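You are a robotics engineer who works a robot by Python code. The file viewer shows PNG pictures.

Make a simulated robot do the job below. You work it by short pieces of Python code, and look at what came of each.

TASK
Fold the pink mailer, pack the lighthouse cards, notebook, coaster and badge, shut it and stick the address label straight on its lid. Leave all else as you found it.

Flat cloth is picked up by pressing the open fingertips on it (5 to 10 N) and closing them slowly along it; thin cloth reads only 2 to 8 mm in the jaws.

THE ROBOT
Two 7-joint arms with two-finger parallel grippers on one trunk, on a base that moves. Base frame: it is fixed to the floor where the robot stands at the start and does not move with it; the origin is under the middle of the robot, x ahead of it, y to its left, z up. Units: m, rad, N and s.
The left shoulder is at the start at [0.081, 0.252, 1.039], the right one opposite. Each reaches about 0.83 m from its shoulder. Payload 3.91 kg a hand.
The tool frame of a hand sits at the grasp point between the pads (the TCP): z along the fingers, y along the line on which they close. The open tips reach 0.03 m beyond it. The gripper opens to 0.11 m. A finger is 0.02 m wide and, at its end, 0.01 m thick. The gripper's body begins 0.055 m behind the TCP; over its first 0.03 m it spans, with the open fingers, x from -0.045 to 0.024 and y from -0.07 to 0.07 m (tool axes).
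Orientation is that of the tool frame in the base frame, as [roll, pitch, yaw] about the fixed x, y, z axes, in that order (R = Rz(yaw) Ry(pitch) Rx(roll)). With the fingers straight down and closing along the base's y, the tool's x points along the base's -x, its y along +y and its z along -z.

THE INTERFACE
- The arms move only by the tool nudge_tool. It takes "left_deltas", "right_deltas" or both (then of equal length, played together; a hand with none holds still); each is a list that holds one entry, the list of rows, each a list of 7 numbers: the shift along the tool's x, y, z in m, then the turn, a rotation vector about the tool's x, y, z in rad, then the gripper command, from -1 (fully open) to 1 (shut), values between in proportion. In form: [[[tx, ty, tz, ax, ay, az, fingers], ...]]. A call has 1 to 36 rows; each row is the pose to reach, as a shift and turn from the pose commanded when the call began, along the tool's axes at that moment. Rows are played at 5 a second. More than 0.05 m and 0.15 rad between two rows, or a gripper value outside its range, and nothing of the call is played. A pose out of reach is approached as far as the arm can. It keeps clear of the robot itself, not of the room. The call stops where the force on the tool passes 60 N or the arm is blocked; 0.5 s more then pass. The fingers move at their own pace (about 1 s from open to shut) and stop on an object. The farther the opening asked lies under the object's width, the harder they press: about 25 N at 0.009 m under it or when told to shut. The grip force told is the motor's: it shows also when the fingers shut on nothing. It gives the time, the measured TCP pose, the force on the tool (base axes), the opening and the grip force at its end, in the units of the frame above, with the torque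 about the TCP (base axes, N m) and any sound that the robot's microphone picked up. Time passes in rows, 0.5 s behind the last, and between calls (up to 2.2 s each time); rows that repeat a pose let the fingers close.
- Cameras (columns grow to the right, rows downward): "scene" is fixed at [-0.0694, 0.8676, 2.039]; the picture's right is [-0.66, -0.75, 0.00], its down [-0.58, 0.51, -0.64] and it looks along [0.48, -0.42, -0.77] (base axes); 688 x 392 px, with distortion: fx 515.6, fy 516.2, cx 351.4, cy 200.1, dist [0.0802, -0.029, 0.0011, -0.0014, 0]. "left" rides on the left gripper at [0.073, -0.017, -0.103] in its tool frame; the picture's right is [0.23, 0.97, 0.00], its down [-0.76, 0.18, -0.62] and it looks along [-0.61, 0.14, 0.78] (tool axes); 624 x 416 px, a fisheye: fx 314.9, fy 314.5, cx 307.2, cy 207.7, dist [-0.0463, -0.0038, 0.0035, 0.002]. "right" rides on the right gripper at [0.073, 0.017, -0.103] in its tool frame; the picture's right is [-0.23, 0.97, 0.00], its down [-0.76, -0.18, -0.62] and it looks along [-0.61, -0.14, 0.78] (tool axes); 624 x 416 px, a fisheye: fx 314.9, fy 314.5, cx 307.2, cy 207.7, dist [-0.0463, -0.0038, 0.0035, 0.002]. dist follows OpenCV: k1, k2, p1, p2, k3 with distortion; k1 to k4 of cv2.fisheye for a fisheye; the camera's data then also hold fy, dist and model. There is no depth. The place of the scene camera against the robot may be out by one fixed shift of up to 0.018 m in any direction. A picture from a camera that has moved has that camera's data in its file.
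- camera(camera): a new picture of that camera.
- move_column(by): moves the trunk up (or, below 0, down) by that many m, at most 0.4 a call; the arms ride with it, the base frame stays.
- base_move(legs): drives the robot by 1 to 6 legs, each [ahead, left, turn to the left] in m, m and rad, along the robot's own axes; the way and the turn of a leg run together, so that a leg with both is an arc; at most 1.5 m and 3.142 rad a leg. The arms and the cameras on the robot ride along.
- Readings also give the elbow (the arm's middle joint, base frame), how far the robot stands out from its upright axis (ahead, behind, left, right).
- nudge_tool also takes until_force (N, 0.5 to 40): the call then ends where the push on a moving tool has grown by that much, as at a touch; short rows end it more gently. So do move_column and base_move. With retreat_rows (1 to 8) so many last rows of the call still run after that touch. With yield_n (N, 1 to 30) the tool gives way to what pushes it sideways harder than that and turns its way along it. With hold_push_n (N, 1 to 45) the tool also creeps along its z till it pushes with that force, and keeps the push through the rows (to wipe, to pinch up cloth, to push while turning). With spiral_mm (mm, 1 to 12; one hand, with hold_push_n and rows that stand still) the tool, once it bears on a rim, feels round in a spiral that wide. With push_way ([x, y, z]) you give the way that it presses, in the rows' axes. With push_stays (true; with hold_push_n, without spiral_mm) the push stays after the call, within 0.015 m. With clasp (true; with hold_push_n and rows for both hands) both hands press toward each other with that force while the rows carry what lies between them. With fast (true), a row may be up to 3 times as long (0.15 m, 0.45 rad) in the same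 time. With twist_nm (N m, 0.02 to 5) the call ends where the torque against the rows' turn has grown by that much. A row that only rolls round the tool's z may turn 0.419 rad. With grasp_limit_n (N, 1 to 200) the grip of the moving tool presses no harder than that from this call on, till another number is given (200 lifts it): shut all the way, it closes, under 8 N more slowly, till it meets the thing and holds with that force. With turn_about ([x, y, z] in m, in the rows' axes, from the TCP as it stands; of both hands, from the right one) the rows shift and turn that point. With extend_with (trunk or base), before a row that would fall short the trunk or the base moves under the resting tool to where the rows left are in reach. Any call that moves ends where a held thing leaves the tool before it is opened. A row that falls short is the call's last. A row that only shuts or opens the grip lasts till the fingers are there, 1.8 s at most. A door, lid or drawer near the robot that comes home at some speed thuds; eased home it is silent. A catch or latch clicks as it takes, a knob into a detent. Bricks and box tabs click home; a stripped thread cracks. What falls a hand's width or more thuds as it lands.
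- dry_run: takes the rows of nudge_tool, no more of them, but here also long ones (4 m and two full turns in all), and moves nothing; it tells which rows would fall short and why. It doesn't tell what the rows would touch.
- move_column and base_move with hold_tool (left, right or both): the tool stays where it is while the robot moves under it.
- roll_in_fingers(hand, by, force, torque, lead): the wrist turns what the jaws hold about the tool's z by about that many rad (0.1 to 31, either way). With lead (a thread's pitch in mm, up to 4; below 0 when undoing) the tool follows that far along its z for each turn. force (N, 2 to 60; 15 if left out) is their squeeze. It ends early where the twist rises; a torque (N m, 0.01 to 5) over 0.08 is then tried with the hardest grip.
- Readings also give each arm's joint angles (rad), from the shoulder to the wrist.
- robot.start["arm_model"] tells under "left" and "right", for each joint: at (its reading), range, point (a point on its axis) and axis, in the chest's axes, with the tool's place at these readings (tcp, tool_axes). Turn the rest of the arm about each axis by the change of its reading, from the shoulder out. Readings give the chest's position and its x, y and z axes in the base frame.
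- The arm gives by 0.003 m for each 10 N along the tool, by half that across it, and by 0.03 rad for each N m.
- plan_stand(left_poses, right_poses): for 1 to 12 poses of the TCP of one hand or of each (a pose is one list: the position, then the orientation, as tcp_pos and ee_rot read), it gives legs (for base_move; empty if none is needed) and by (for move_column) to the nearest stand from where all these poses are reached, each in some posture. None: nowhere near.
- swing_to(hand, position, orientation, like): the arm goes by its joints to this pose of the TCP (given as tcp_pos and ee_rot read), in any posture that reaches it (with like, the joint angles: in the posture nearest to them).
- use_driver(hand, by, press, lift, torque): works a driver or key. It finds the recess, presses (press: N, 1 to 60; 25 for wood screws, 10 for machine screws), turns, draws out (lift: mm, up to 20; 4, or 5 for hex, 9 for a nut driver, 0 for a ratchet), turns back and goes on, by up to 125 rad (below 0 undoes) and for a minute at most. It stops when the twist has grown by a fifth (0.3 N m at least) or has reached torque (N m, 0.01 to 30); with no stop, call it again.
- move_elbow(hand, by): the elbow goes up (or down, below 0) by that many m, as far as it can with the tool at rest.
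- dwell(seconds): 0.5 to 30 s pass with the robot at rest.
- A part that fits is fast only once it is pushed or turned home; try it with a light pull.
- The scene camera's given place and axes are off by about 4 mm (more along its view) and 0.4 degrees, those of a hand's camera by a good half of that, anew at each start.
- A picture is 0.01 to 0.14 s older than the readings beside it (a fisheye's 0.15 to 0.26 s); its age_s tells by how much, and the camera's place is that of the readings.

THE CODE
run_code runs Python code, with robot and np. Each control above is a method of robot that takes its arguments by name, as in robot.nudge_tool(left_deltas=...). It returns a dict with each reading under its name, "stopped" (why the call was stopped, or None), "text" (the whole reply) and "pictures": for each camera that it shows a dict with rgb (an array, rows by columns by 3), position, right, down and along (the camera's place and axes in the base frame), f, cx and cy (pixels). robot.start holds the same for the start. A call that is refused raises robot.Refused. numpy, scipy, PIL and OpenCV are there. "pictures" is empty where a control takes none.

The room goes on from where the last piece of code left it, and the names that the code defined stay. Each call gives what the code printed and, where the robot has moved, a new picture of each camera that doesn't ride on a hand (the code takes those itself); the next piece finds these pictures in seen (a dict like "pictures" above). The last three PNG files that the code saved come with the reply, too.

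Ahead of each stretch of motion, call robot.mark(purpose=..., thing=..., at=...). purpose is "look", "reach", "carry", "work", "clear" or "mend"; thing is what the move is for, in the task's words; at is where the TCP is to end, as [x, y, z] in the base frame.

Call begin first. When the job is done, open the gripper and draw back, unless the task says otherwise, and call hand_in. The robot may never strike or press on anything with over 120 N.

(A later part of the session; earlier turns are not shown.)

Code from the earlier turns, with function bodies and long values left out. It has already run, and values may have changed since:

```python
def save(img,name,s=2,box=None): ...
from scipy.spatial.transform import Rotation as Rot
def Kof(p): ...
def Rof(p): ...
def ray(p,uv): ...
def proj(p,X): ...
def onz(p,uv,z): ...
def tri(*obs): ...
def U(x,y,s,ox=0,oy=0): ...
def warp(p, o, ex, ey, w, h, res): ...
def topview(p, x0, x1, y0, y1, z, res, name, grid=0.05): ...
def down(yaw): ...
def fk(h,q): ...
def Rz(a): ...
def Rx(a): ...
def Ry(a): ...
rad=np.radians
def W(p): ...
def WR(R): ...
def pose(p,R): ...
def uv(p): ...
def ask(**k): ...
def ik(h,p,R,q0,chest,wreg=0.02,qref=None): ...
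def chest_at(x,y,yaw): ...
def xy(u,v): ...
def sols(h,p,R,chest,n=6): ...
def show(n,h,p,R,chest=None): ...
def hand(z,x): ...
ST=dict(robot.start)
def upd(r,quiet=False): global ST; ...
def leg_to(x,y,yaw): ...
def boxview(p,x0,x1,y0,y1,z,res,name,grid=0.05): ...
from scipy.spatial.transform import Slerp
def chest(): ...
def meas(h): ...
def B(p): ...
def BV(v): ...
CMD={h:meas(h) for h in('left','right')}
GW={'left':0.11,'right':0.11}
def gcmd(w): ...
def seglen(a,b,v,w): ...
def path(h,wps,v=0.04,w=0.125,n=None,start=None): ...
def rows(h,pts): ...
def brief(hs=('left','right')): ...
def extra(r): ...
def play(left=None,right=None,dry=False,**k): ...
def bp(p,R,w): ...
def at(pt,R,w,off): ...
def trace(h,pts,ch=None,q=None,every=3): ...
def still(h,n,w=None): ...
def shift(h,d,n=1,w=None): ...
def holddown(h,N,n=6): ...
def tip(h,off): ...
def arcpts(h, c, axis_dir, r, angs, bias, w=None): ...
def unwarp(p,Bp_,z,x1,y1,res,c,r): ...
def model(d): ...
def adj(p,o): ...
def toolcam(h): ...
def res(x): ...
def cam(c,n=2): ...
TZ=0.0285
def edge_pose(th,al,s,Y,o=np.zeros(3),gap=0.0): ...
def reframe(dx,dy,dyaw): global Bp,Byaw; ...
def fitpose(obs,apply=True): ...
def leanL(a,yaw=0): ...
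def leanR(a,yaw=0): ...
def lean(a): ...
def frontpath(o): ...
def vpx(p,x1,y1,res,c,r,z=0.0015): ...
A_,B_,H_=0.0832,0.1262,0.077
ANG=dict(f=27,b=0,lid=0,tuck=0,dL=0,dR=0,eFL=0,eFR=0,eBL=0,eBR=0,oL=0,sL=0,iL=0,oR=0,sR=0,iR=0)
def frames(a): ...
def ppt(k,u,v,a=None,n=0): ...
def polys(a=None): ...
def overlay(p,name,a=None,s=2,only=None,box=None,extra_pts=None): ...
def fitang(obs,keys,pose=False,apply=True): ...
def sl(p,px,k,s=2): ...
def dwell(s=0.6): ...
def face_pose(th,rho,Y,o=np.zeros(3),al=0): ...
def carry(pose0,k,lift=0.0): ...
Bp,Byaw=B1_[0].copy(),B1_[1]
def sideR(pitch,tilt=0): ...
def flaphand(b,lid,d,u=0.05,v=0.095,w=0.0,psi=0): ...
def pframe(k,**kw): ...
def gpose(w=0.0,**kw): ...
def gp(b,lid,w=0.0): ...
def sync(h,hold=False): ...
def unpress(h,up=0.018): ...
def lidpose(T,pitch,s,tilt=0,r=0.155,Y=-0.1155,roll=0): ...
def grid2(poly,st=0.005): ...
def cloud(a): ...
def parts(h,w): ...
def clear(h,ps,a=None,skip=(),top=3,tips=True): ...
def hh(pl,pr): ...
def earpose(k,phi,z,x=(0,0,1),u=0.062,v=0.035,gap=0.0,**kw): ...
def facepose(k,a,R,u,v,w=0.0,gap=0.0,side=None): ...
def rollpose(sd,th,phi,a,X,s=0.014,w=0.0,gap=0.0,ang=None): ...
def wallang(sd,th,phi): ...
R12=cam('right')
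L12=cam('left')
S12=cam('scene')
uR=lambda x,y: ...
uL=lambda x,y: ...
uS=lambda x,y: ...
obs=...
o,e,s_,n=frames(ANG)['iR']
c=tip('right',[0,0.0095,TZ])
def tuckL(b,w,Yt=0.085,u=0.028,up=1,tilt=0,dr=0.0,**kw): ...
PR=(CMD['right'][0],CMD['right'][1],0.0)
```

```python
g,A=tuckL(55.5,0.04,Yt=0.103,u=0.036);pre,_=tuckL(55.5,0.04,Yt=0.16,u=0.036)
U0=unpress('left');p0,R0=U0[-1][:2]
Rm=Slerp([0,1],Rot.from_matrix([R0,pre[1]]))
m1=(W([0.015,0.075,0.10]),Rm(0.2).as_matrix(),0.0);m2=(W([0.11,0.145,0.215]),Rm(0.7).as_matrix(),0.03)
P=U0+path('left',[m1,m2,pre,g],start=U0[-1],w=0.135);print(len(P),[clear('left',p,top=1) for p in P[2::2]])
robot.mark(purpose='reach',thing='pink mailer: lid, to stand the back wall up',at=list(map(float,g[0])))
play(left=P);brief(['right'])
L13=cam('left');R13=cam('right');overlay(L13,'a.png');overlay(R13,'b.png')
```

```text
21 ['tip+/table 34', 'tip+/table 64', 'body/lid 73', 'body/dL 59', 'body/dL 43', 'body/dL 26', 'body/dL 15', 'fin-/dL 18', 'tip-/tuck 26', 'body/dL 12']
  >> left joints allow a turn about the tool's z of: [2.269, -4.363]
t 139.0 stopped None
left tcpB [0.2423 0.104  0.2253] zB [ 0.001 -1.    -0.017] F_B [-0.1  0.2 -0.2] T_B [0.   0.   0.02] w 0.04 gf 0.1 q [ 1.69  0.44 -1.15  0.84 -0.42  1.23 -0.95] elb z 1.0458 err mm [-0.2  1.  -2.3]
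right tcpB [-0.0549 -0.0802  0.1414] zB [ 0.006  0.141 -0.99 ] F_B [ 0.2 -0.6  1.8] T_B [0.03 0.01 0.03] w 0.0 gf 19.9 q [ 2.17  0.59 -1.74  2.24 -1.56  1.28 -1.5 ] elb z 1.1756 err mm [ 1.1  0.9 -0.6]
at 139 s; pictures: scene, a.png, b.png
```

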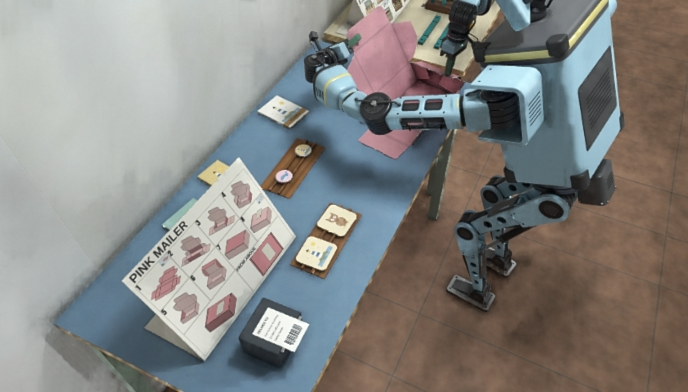

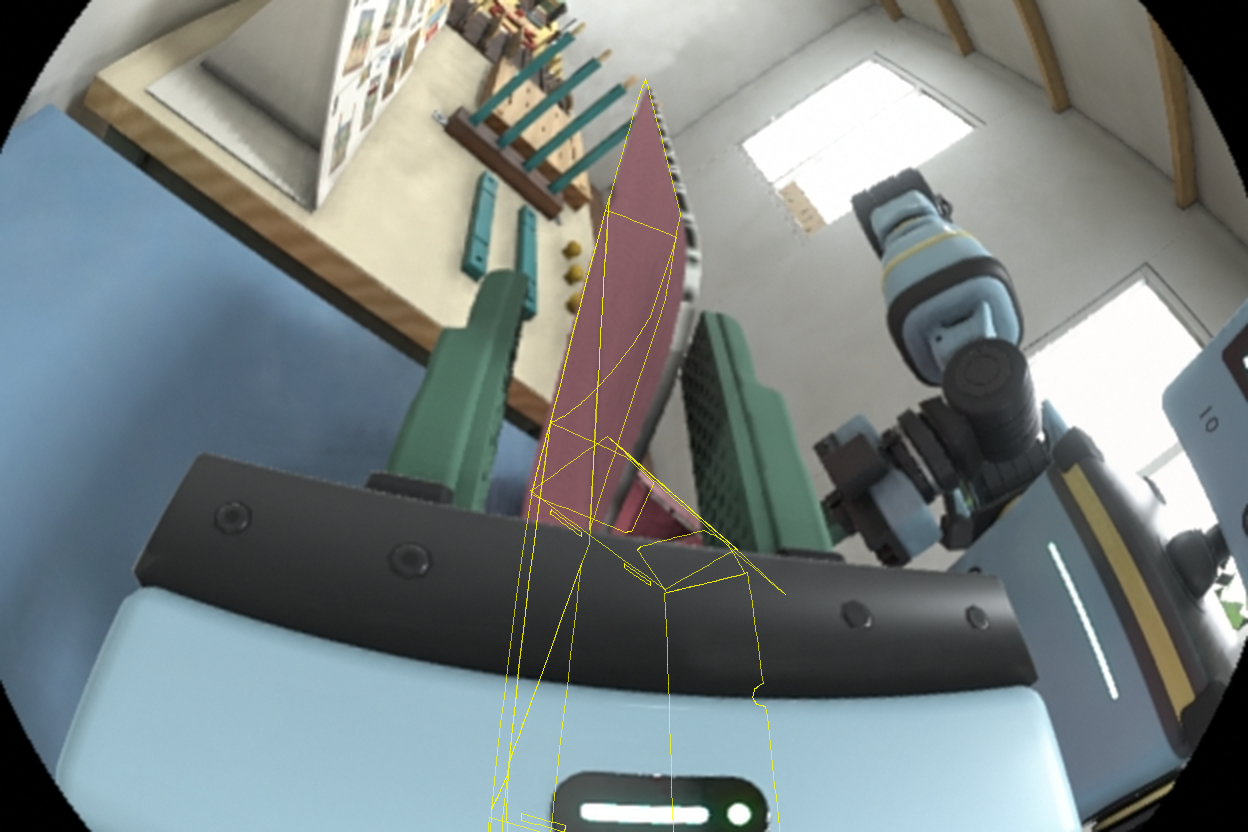

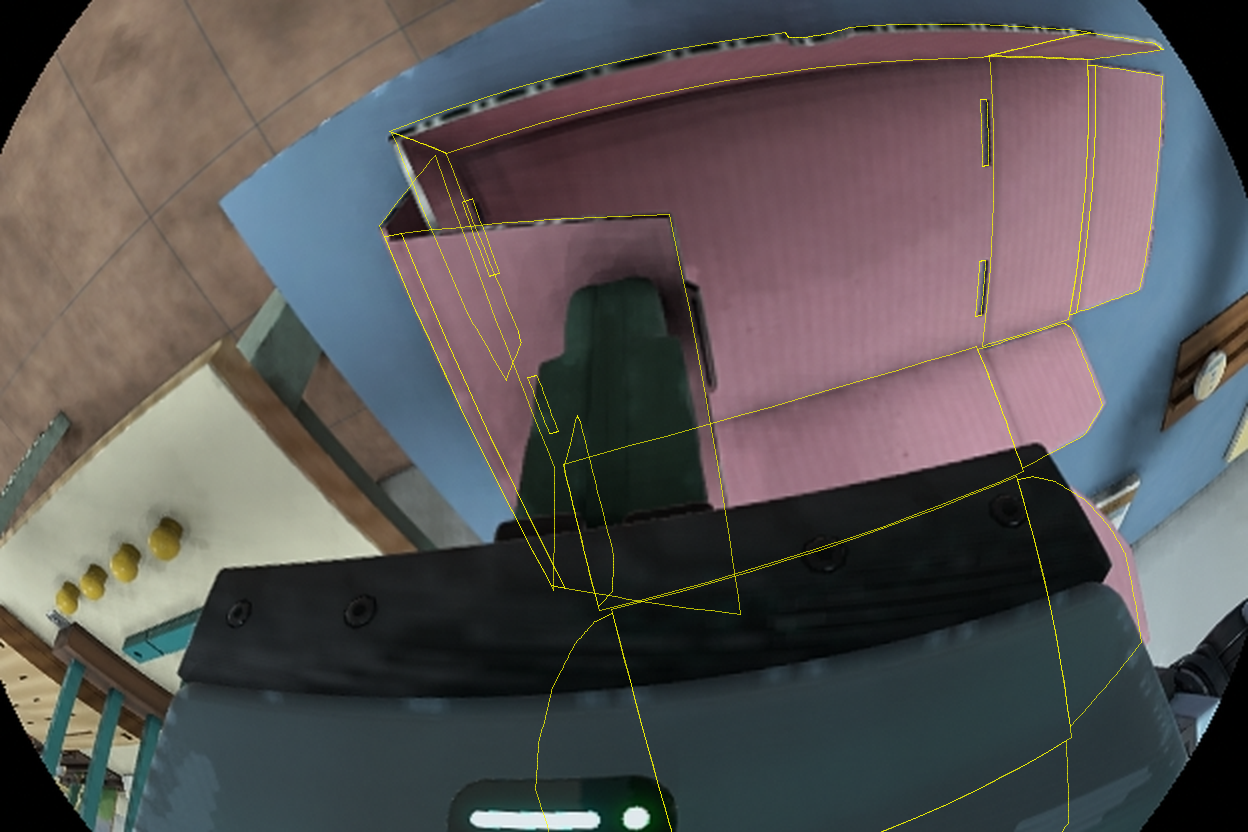

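```python
sync('left')
def arcB(ps,deg,dr=0.0,w=None):
    c=np.array([A_,0,0.0012]);Q=Ry(rad(-deg));d=B(ps[0])-c;r=np.hypot(d[0],d[2]);d=d*[1+dr/r,1,1+dr/r]
    return (W(c+Q@d),WR(Q@Rz(-Byaw)@ps[1]),ps[2] if w is None else w)
s0=(CMD['left'][0],CMD['left'][1],0.0)
P=[s0]+[arcB(s0,31.5*t,dr=-0.0006*t) for t in (0.05,0.16,0.3,0.45,0.6,0.75,0.88,0.97,1)]
robot.mark(purpose='work',thing='pink mailer: stand the back wall up',at=list(map(float,P[-1][0])))
play(left=P,grasp_limit_n=7);brief(['right'])
L14=cam('left');R14=cam('right');S14=cam('scene');ANG.update(b=86,eBR=90);overlay(L14,'a.png');overlay(R14,'b.png');overlay(S14,'c.png',s=7,box=(335,0,490,130))
```

```text
>> left joints allow a turn about the tool's z of: [2.094, -5.236]
t 143.9 stopped None
left tcpB [0.1036 0.1027 0.2749] zB [ 0.013 -1.    -0.01 ] F_B [ 1.3 -1.1  3.2] T_B [ 0.03 -0.05 -0.05] w 0.0028 gf 8.3 q [ 1.5   0.83 -1.01  1.73 -0.52  0.81 -1.22] elb z 1.0306 err mm [ 1.9 -1.3  0.1]
right tcpB [-0.055  -0.0806  0.1413] zB [ 0.006  0.141 -0.99 ] F_B [ 0.1 -0.   1.9] T_B [ 0.1  -0.02  0.  ] w 0.0 gf 19.5 q [ 2.17  0.59 -1.75  2.24 -1.56  1.28 -1.5 ] elb z 1.1756 err mm [ 1.   0.5 -0.7]
at 144 s; pictures: scene, a.png, b.png, c.png
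```

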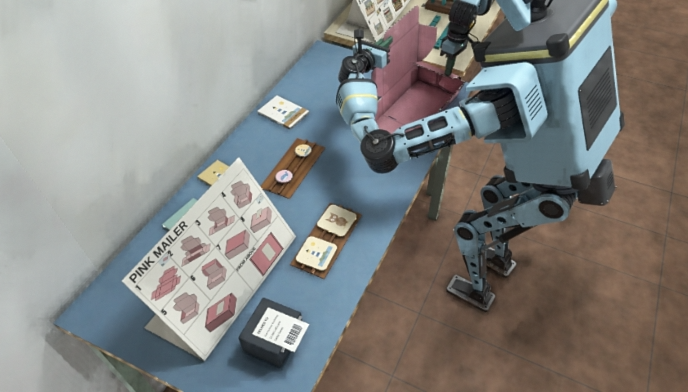

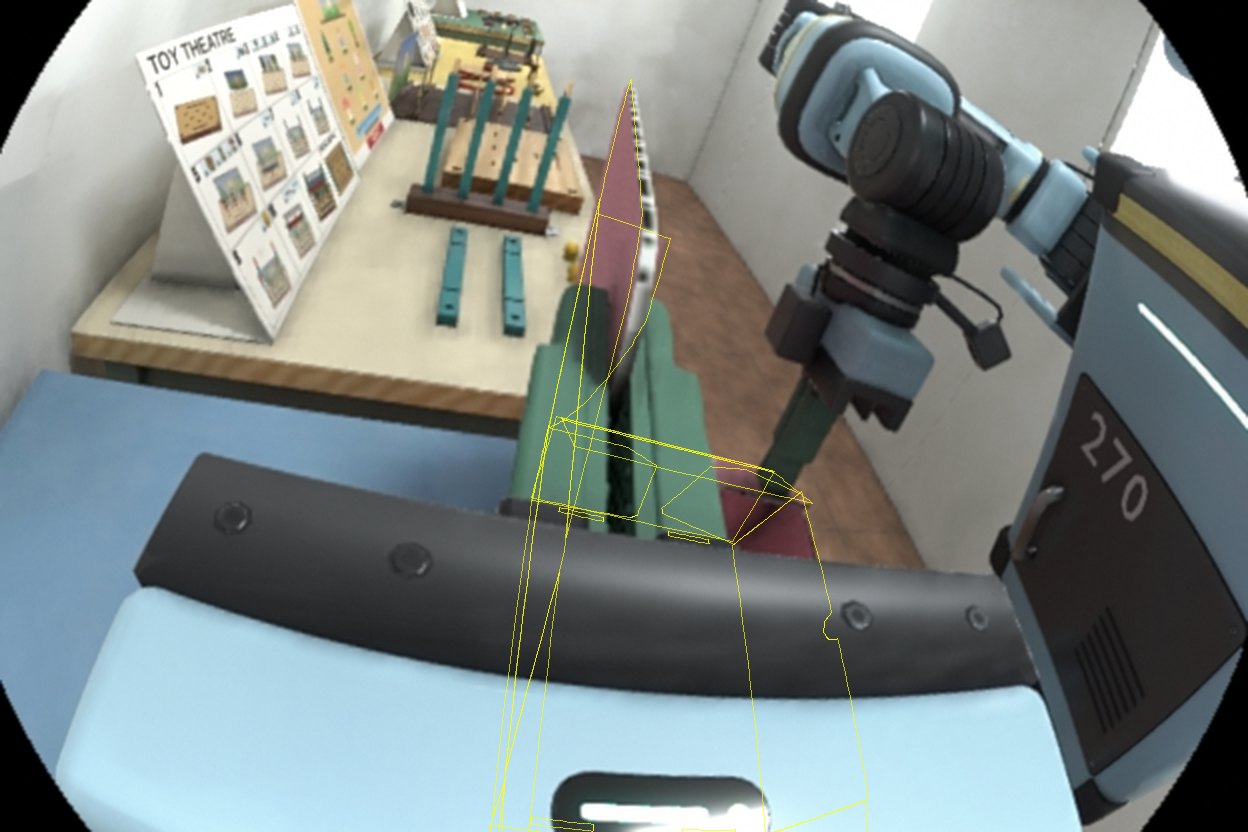

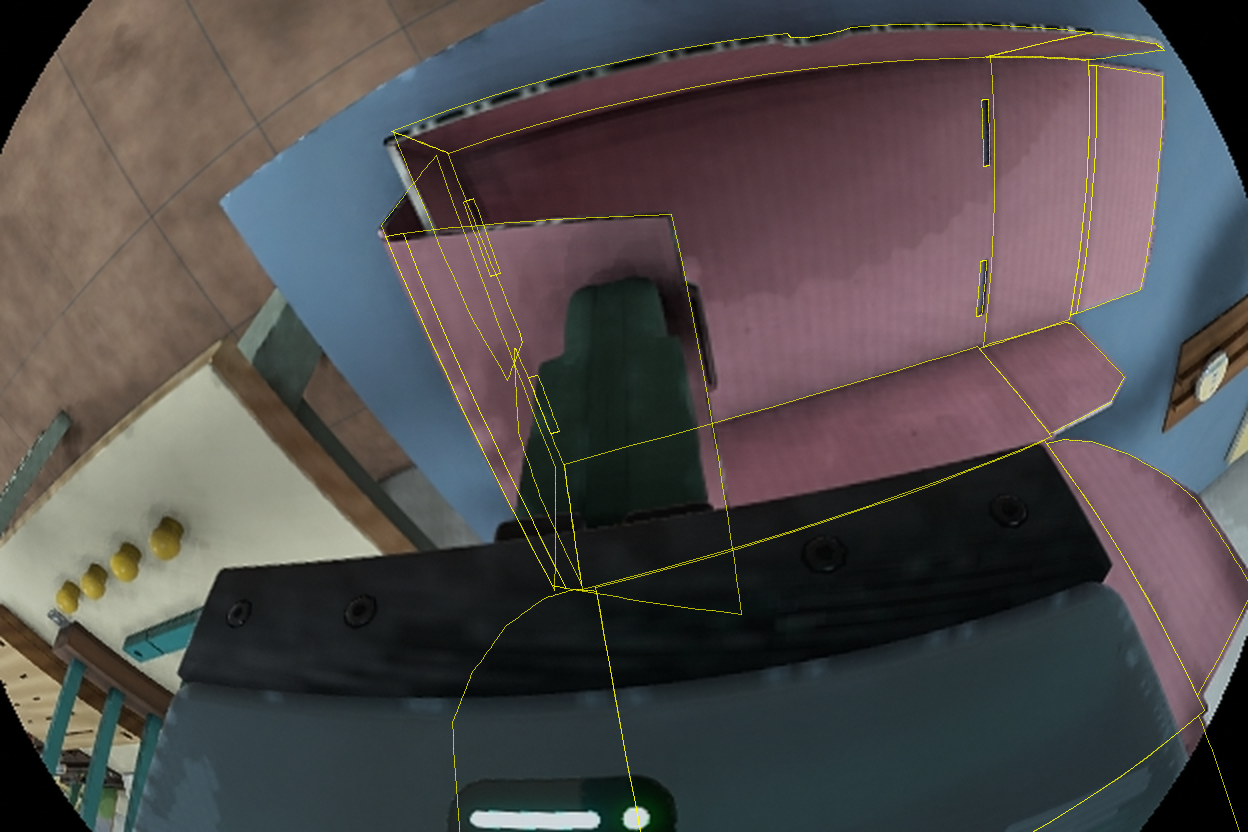

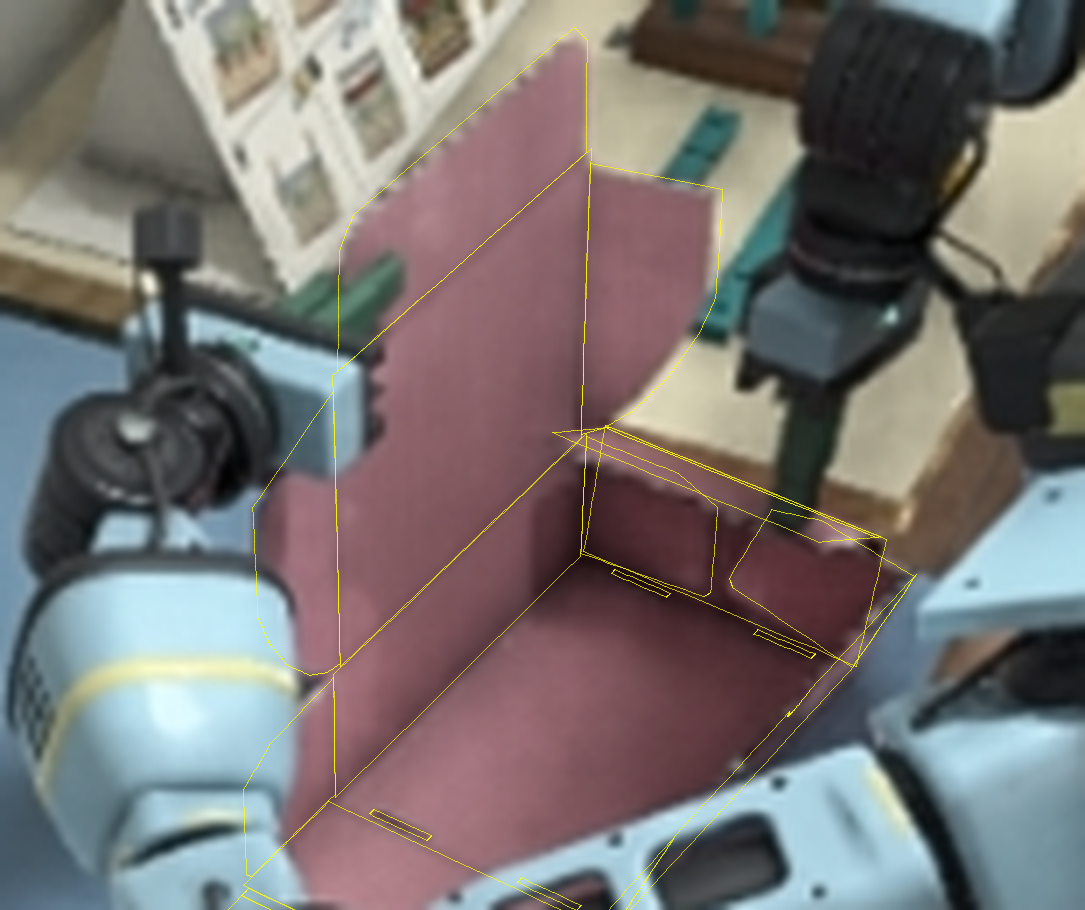

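```python
def wallang(sd,th,phi,smax=92):
    s=min(phi,smax);return dict(ANG,**{'o'+sd:th,'s'+sd:s,'i'+sd:phi-s})
def staple(sd,th,phi,a,X,u=0.0585,w=None,gap=0.0):
    A=wallang(sd,th,phi);R=leanR(a) if sd=='R' else leanL(a);sg=1 if sd=='R' else -1
    y=R[:,1]*sg
    if th+phi<180-a: P=ppt('i'+sd,u+0.0095,X,A,-0.0006)-y*0.0095
    else: P=ppt('i'+sd,u,X,A,-0.0006)
    if w is None:
        o,e,s,n=frames(A)['o'+sd];w=((P-o)@n+0.0013+gap)/(y@n)
    return at(P,R,w,[0,sg*w/2,TZ]),A
sync('right')
ps,A=staple('R',85.4,65.7,8,-0.055,w=0);print(B(ps[0]),B(CMD['right'][0]))
XR=-0.055
P=[staple('R',85.4+2.6*t,65.7+7*t,8,XR,w=0.076*t)[0] for t in np.linspace(0,1,9)[1:]]
P+=[staple('R',th,ph,a,XR,gap=g)[0] for th,ph,a,g in((89,78,8,0.008),(90,84,8,0.005),(90,90,7.5,0.002),(90,95,7,0.001),(90,100,6.5,0.001))]
for p in P: print(B(p[0]),round(p[2],4))
robot.mark(purpose='work',thing='pink mailer: roll the right inner wall over the ears',at=list(map(float,P[-1][0])))
play(right=P,until_force=8);brief(['left'])
R15=cam('right');S15=cam('scene');ANG.update(wallang('R',90,100));overlay(R15,'b.png');overlay(S15,'c.png',s=7,box=(335,0,490,130))
```

```text
[-0.055  -0.0806  0.1422] [-0.055  -0.0806  0.1407]
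[-0.055  -0.0841  0.1402] 0.0095
[-0.055  -0.0877  0.1382] 0.019
[-0.055  -0.0912  0.1362] 0.0285
[-0.055  -0.0948  0.1341] 0.038
[-0.055  -0.0985  0.132 ] 0.0475
[-0.055  -0.1021  0.13  ] 0.057
[-0.055  -0.1058  0.1279] 0.0665
[-0.055  -0.1095  0.1258] 0.076
[-0.055  -0.1046  0.1181] 0.0735
[-0.055  -0.1009  0.1095] 0.0719
[-0.055  -0.0989  0.1032] 0.0692
[-0.055  -0.0983  0.0983] 0.0679
[-0.055  -0.0983  0.0936] 0.0672
  >> right joints allow a turn about the tool's z of: [4.538, -1.396]
  >> stopped in row 11 (right hand): the force on the tool changed by as much as was asked; the commanded pose now lies on the row's line, as far along as the tool got
t 147.1 stopped stopped in row 11 (right hand): the force on the tool changed by as much as was asked; the commanded pose now lies on the row's line, as far along as the tool got
right tcpB [-0.0535 -0.1013  0.1154] zB [-0.     0.152 -0.988] F_B [-1.5  1.4  3.7] T_B [0.19 0.02 0.04] w 0.0701 gf 0.8 q [ 2.11  0.67 -1.78  2.26 -1.63  1.25 -1.56] elb z 1.1576 err mm [-0.2  0.1  1.1]
left tcpB [0.1029 0.1029 0.276 ] zB [ 0.009 -1.    -0.009] F_B [ 0.2 -0.5 -0.5] T_B [-0.05 -0.04 -0.06] w 0.0028 gf 8.5 q [ 1.5   0.83 -1.01  1.73 -0.52  0.81 -1.22] elb z 1.0291 err mm [ 1.2 -1.1  1.2]
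at 147 s; pictures: scene, b.png, c.png
```

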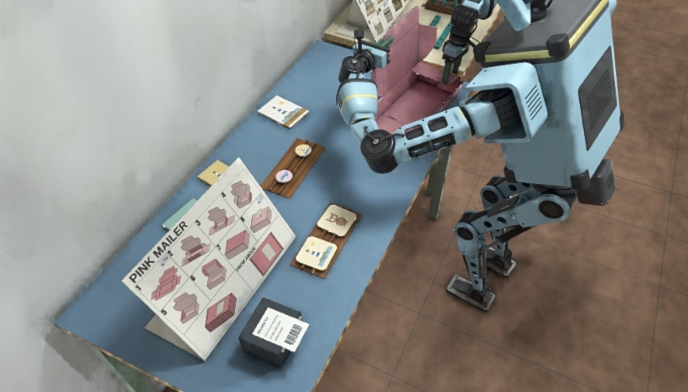

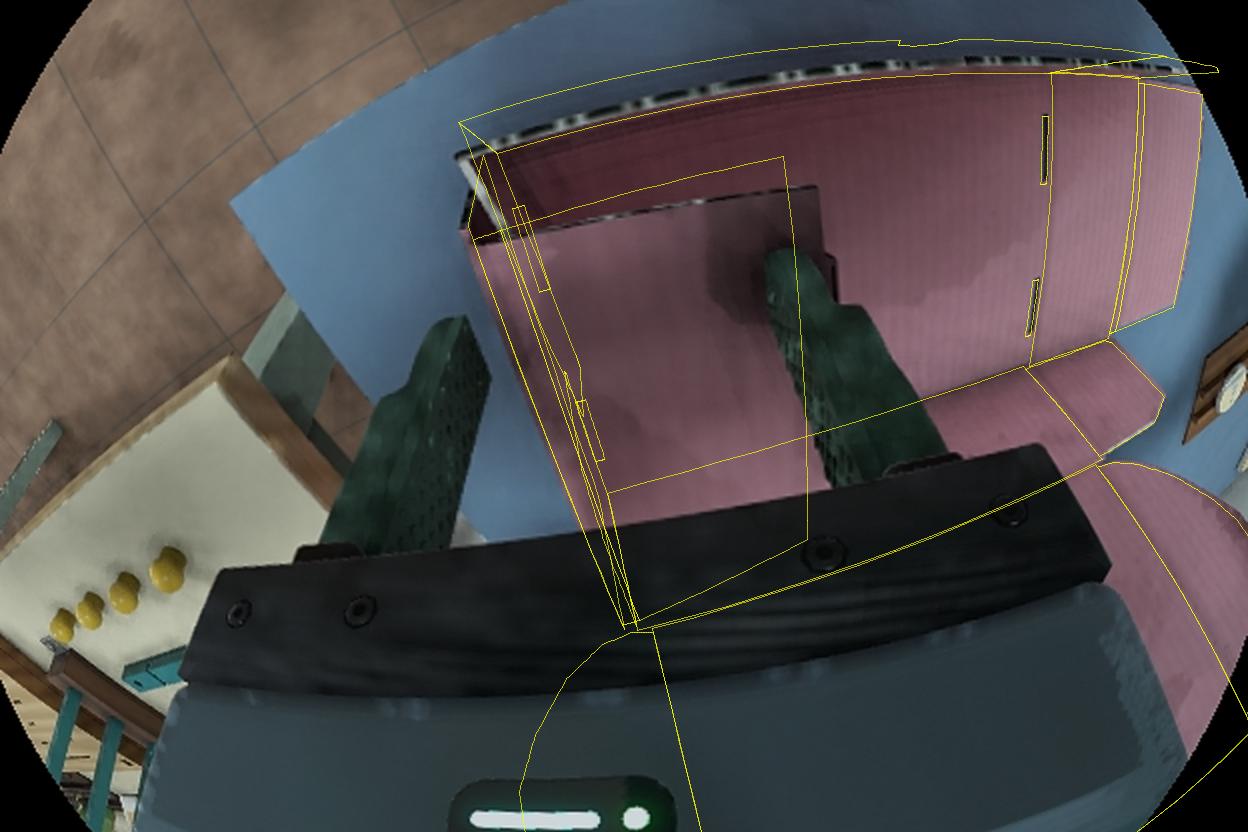

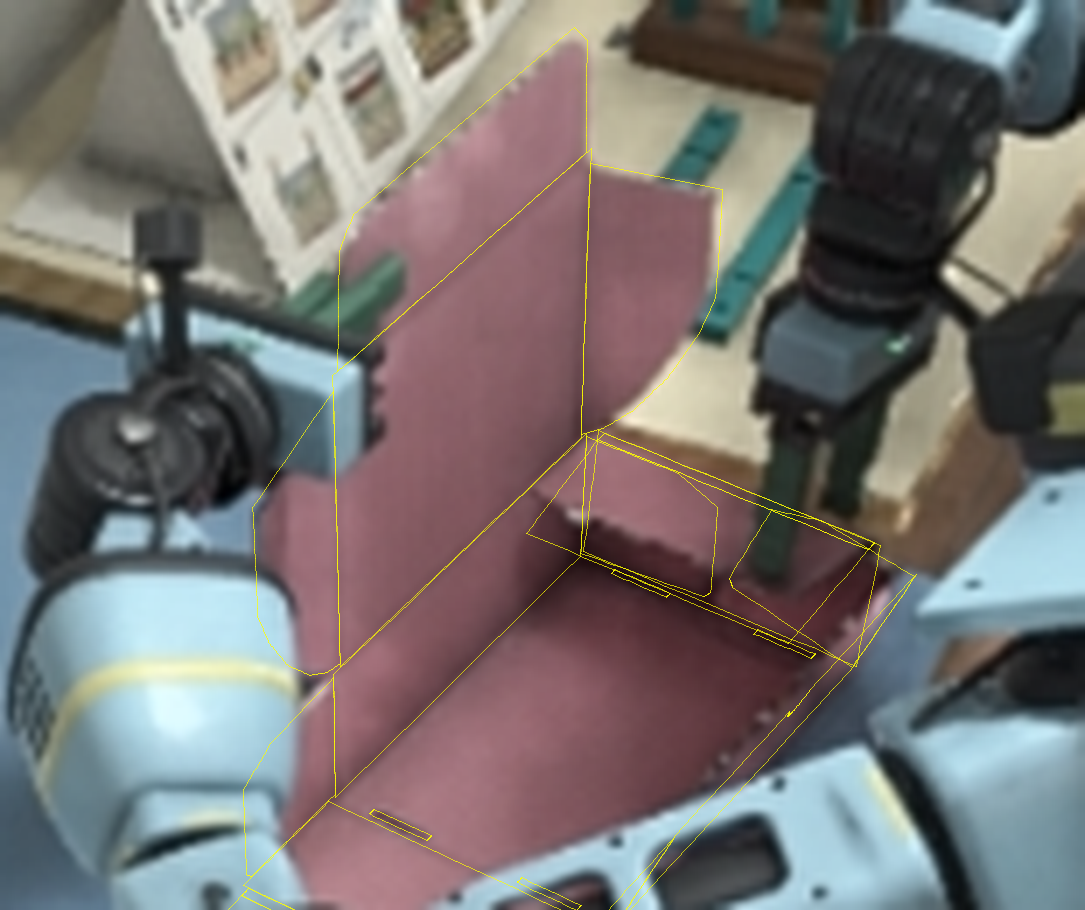

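```python
ANG.update(wallang('R',89,81))
fitang([(R15,U(456,156,2),'f',0.077,-0.1215),(R15,U(460,229,2),'oR',0.0777,-0.084),(R15,U(817,187,2),'iR',0.0735,-0.0775),sl(R15,(1046,150),'FL'),sl(R15,(1034,308),'BL')],['f','oR','sR'],pose=True)
save(R15['rgb'],'a.png',6,(210,50,430,220))
o,e,s_,n=frames(ANG)['iR'];c=tip('right',[0,0.035,TZ]);print('pad edge on inner wall u,n',(c-o)@e,(c-o)@n, 'outer tip',tip('right',[0,-0.035,TZ]))
```

```text
pose mm,deg [-0.76 -1.56  0.33] {'f': np.float64(77.0), 'oR': np.float64(90.2), 'sR': np.float64(79.4)} res px [ 0.9 -0.3  0.4  0.1 -0.4  0.3 -1.7 -0.9 -1.7 -0.5]
pad edge on inner wall u,n 0.06007440361570092 -0.0015014141773641643 outer tip [-0.0534 -0.1297  0.0819]
at 147 s; pictures: a.png
```

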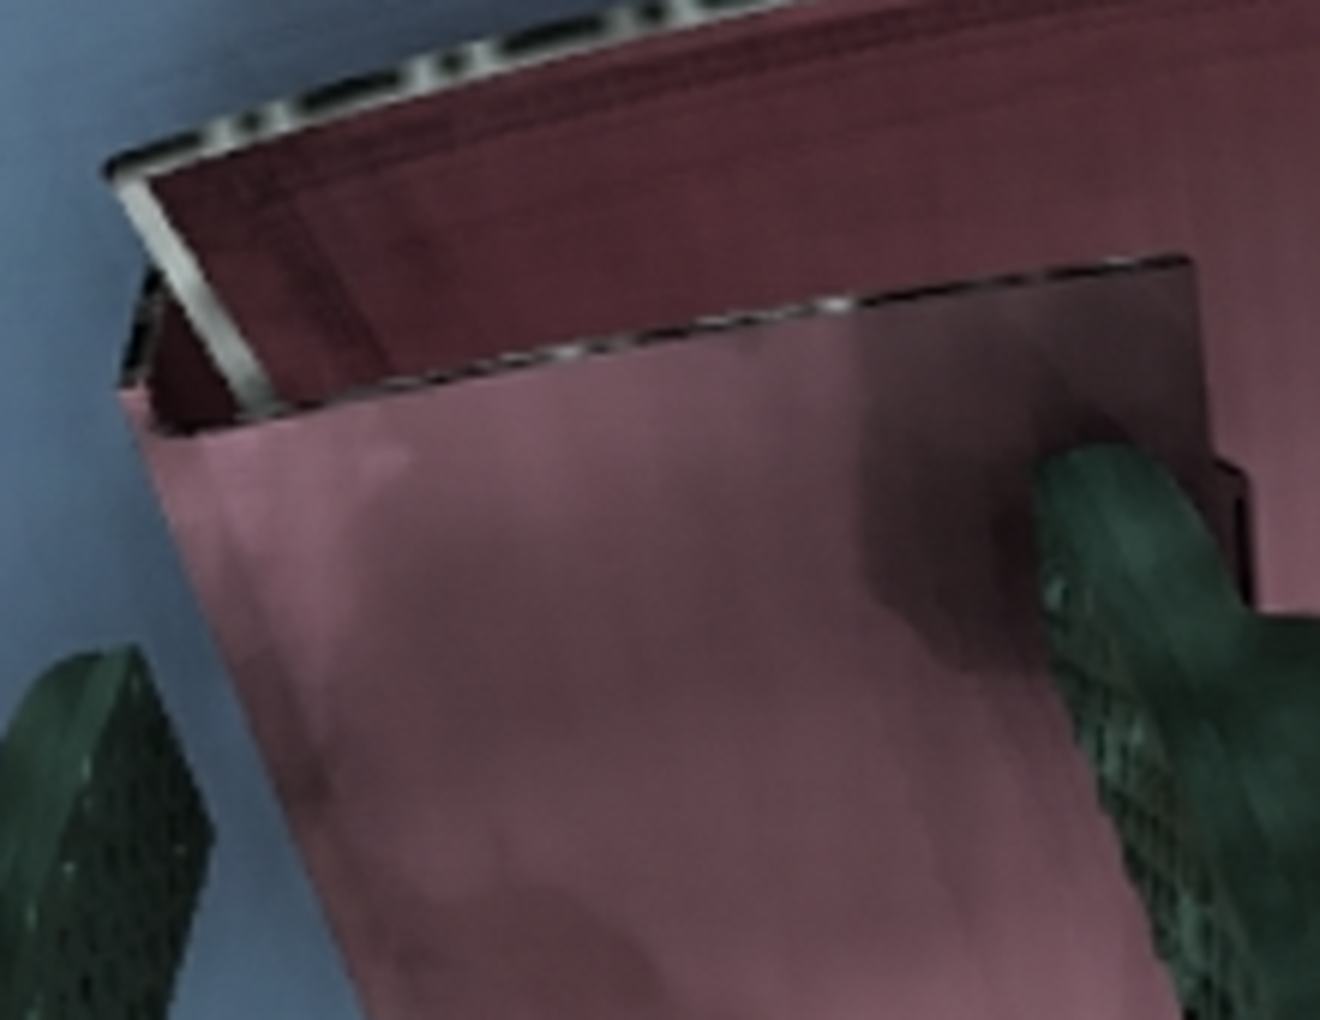

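```python
XR=-0.053
K=[(90,84,8,0.003),(90,88,8,0.002),(90,92,7.5,0.001),(90,97,7,0.001),(90,103,6.5,0.001),(90,110,6,0.001),(90,118,5,0.001)]
P=[staple('R',th,ph,a,XR,gap=g,u=0.059)[0] for th,ph,a,g in K]
print(B(CMD['right'][0]),GW['right']);[print(B(p[0]),round(p[2],4)) for p in P]
PLs=[arcB((CMD['left'][0],CMD['left'][1],0.0),2.5*t,dr=-0.0008*t) for t in (0,0,0.2,0.5,0.8,1,1)]
robot.mark(purpose='work',thing='pink mailer: roll the right inner wall over the ears',at=list(map(float,P[-1][0])))
play(left=PLs,right=P,until_force=9)
R16=cam('right');S16=cam('scene');ANG.update(wallang('R',90,118));ANG.update(b=88.5,f=85,eFR=90);overlay(R16,'b.png');overlay(S16,'c.png',s=7,box=(335,0,490,130))
```

```text
[-0.0531 -0.0996  0.1143] 0.06724355133434012
[-0.053  -0.0996  0.1097] 0.0704
[-0.053  -0.0989  0.1052] 0.0697
[-0.053  -0.0982  0.101 ] 0.0687
[-0.053  -0.0981  0.0962] 0.0682
[-0.053  -0.0984  0.0905] 0.0672
[-0.053  -0.0991  0.084 ] 0.0651
[-0.053  -0.1002  0.0772] 0.0617
  >> left joints allow a turn about the tool's z of: [2.094, -5.236]
  >> right joints allow a turn about the tool's z of: [4.538, -1.396]
  >> stopped in row 4 (right hand): the force on the tool changed by as much as was asked; the commanded pose now lies on the row's line, as far along as the tool got
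t 148.4 stopped stopped in row 4 (right hand): the force on the tool changed by as much as was asked; the commanded pose now lies on the row's line, as far along as the tool got
left tcpB [0.1035 0.1036 0.2751] zB [ 0.006 -1.    -0.009] F_B [ 0.6 -0.8 -0.5] T_B [ 0.08 -0.01 -0.01] w 0.0028 gf 8.7 q [ 1.5   0.83 -1.01  1.73 -0.52  0.81 -1.23] elb z 1.0291 err mm [0. 0. 0.]
right tcpB [-0.0536 -0.1     0.1094] zB [-0.001  0.135 -0.991] F_B [-0.5  1.9  5.3] T_B [0.21 0.02 0.01] w 0.0695 gf 1.0 q [ 2.1   0.65 -1.79  2.25 -1.64  1.26 -1.56] elb z 1.1534 err mm [-0.1  0.2  1.5]
at 148 s; pictures: scene, b.png, c.png
```

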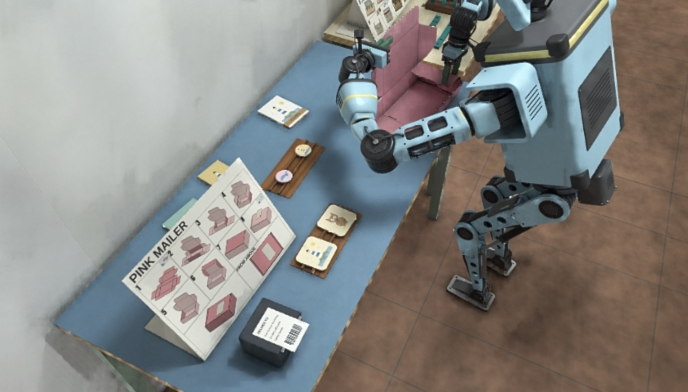

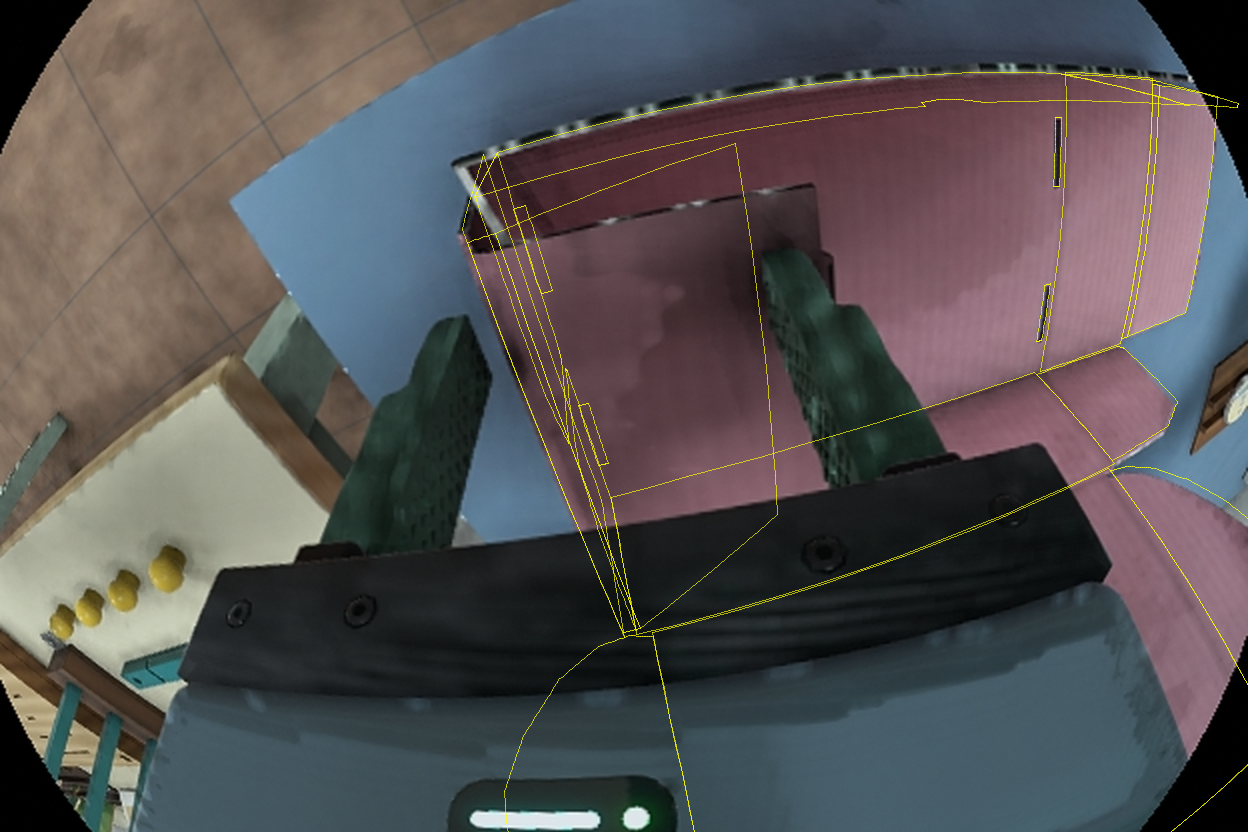

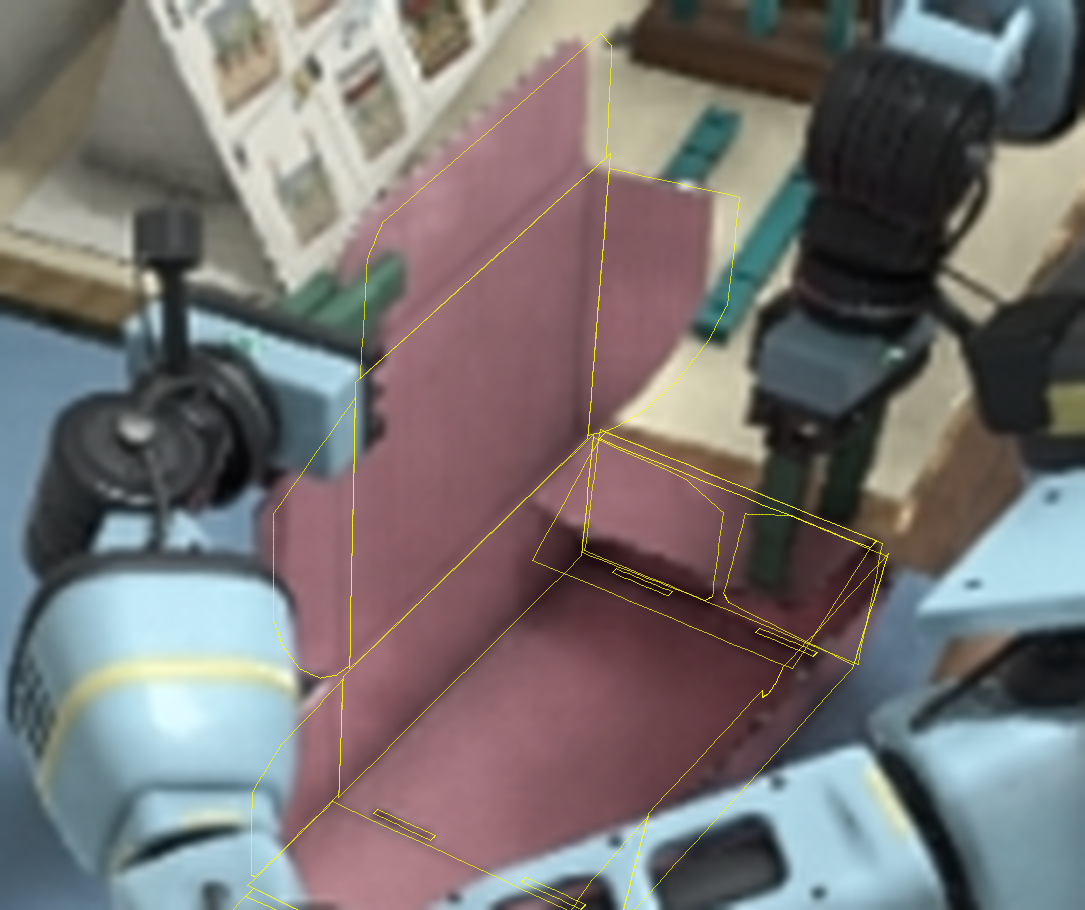

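```python
ANG.update(wallang('R',90,85));ANG.update(b=86,f=78,eFR=98,sR=60,iR=25)
save(R16['rgb'],'a.png',12,(215,65,315,150))
fitang([(R16,U(453,163,2),'f',0.077,-0.1215),(R16,U(460,234,2),'oR',0.0777,-0.084),(R16,U(813,185,2),'iR',0.0735,-0.0775),(R16,U(480,251,2),'iR',0,-0.0805),sl(R16,(1058,152),'FL'),sl(R16,(1044,313),'BL')],['f','oR','sR','iR'],pose=True)
overlay(R16,'b.png',s=6,box=(210,50,430,220))
print(ST['text'])
```

```text
pose mm,deg [-0.07 -1.26  0.44] {'f': np.float64(77.6), 'oR': np.float64(90.8), 'sR': np.float64(36.4), 'iR': np.float64(49.4)} res px [ 0.4 -0.1  0.1 -0.2 -0.6  0.8  0.5 -0.3 -1.1 -0.6 -0.7 -0.4]
time_s: 148.4
left_tcp_pos: [0.9546, -0.1667, 1.0766]
left_ee_rot: [1.695, -1.498, 0.122]
left_contact_force: [0.8, -0.6, -0.5]
left_wrist_torque: [0.08, 0.01, -0.01]
left_width: 0.0028
left_gripper_force: 8.7
left_joint angles: [1.497, 0.833, -1.012, 1.728, -0.525, 0.813, -1.225]
left_elbow: [0.6328, 0.1482, 1.0291]
right_tcp_pos: [0.8503, -0.4017, 0.9109]
right_ee_rot: [3.006, -0.001, -2.9]
right_contact_force: [-0.9, 1.7, 5.3]
right_wrist_torque: [0.2, 0.07, 0.01]
right_width: 0.0695
right_gripper_force: 1.0
right_joint angles: [2.1, 0.654, -1.787, 2.253, -1.641, 1.265, -1.555]
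right_elbow: [0.9045, -0.726, 1.1534]
left joints allow a turn about the tool's z of: [2.094, -5.236]
right joints allow a turn about the tool's z of: [4.538, -1.396]
trunk travel left (down, up): [-0.404, 0.111]
robot x, y, heading: [0.4698, -0.3846, 0.234]
stands out: [0.578, 0.29, 0.561, 0.5]
chest position: [0.5143, -0.3748, 1.1484]
chest axes: [[0.8718, 0.2044, -0.4452], [-0.2284, 0.9736, -0.0002], [0.4334, 0.1018, 0.8954]]
stopped in row 4 (right hand): the force on the tool changed by as much as was asked; the commanded pose now lies on the row's line, as far along as the tool got
at 148 s; pictures: a.png, b.png
```

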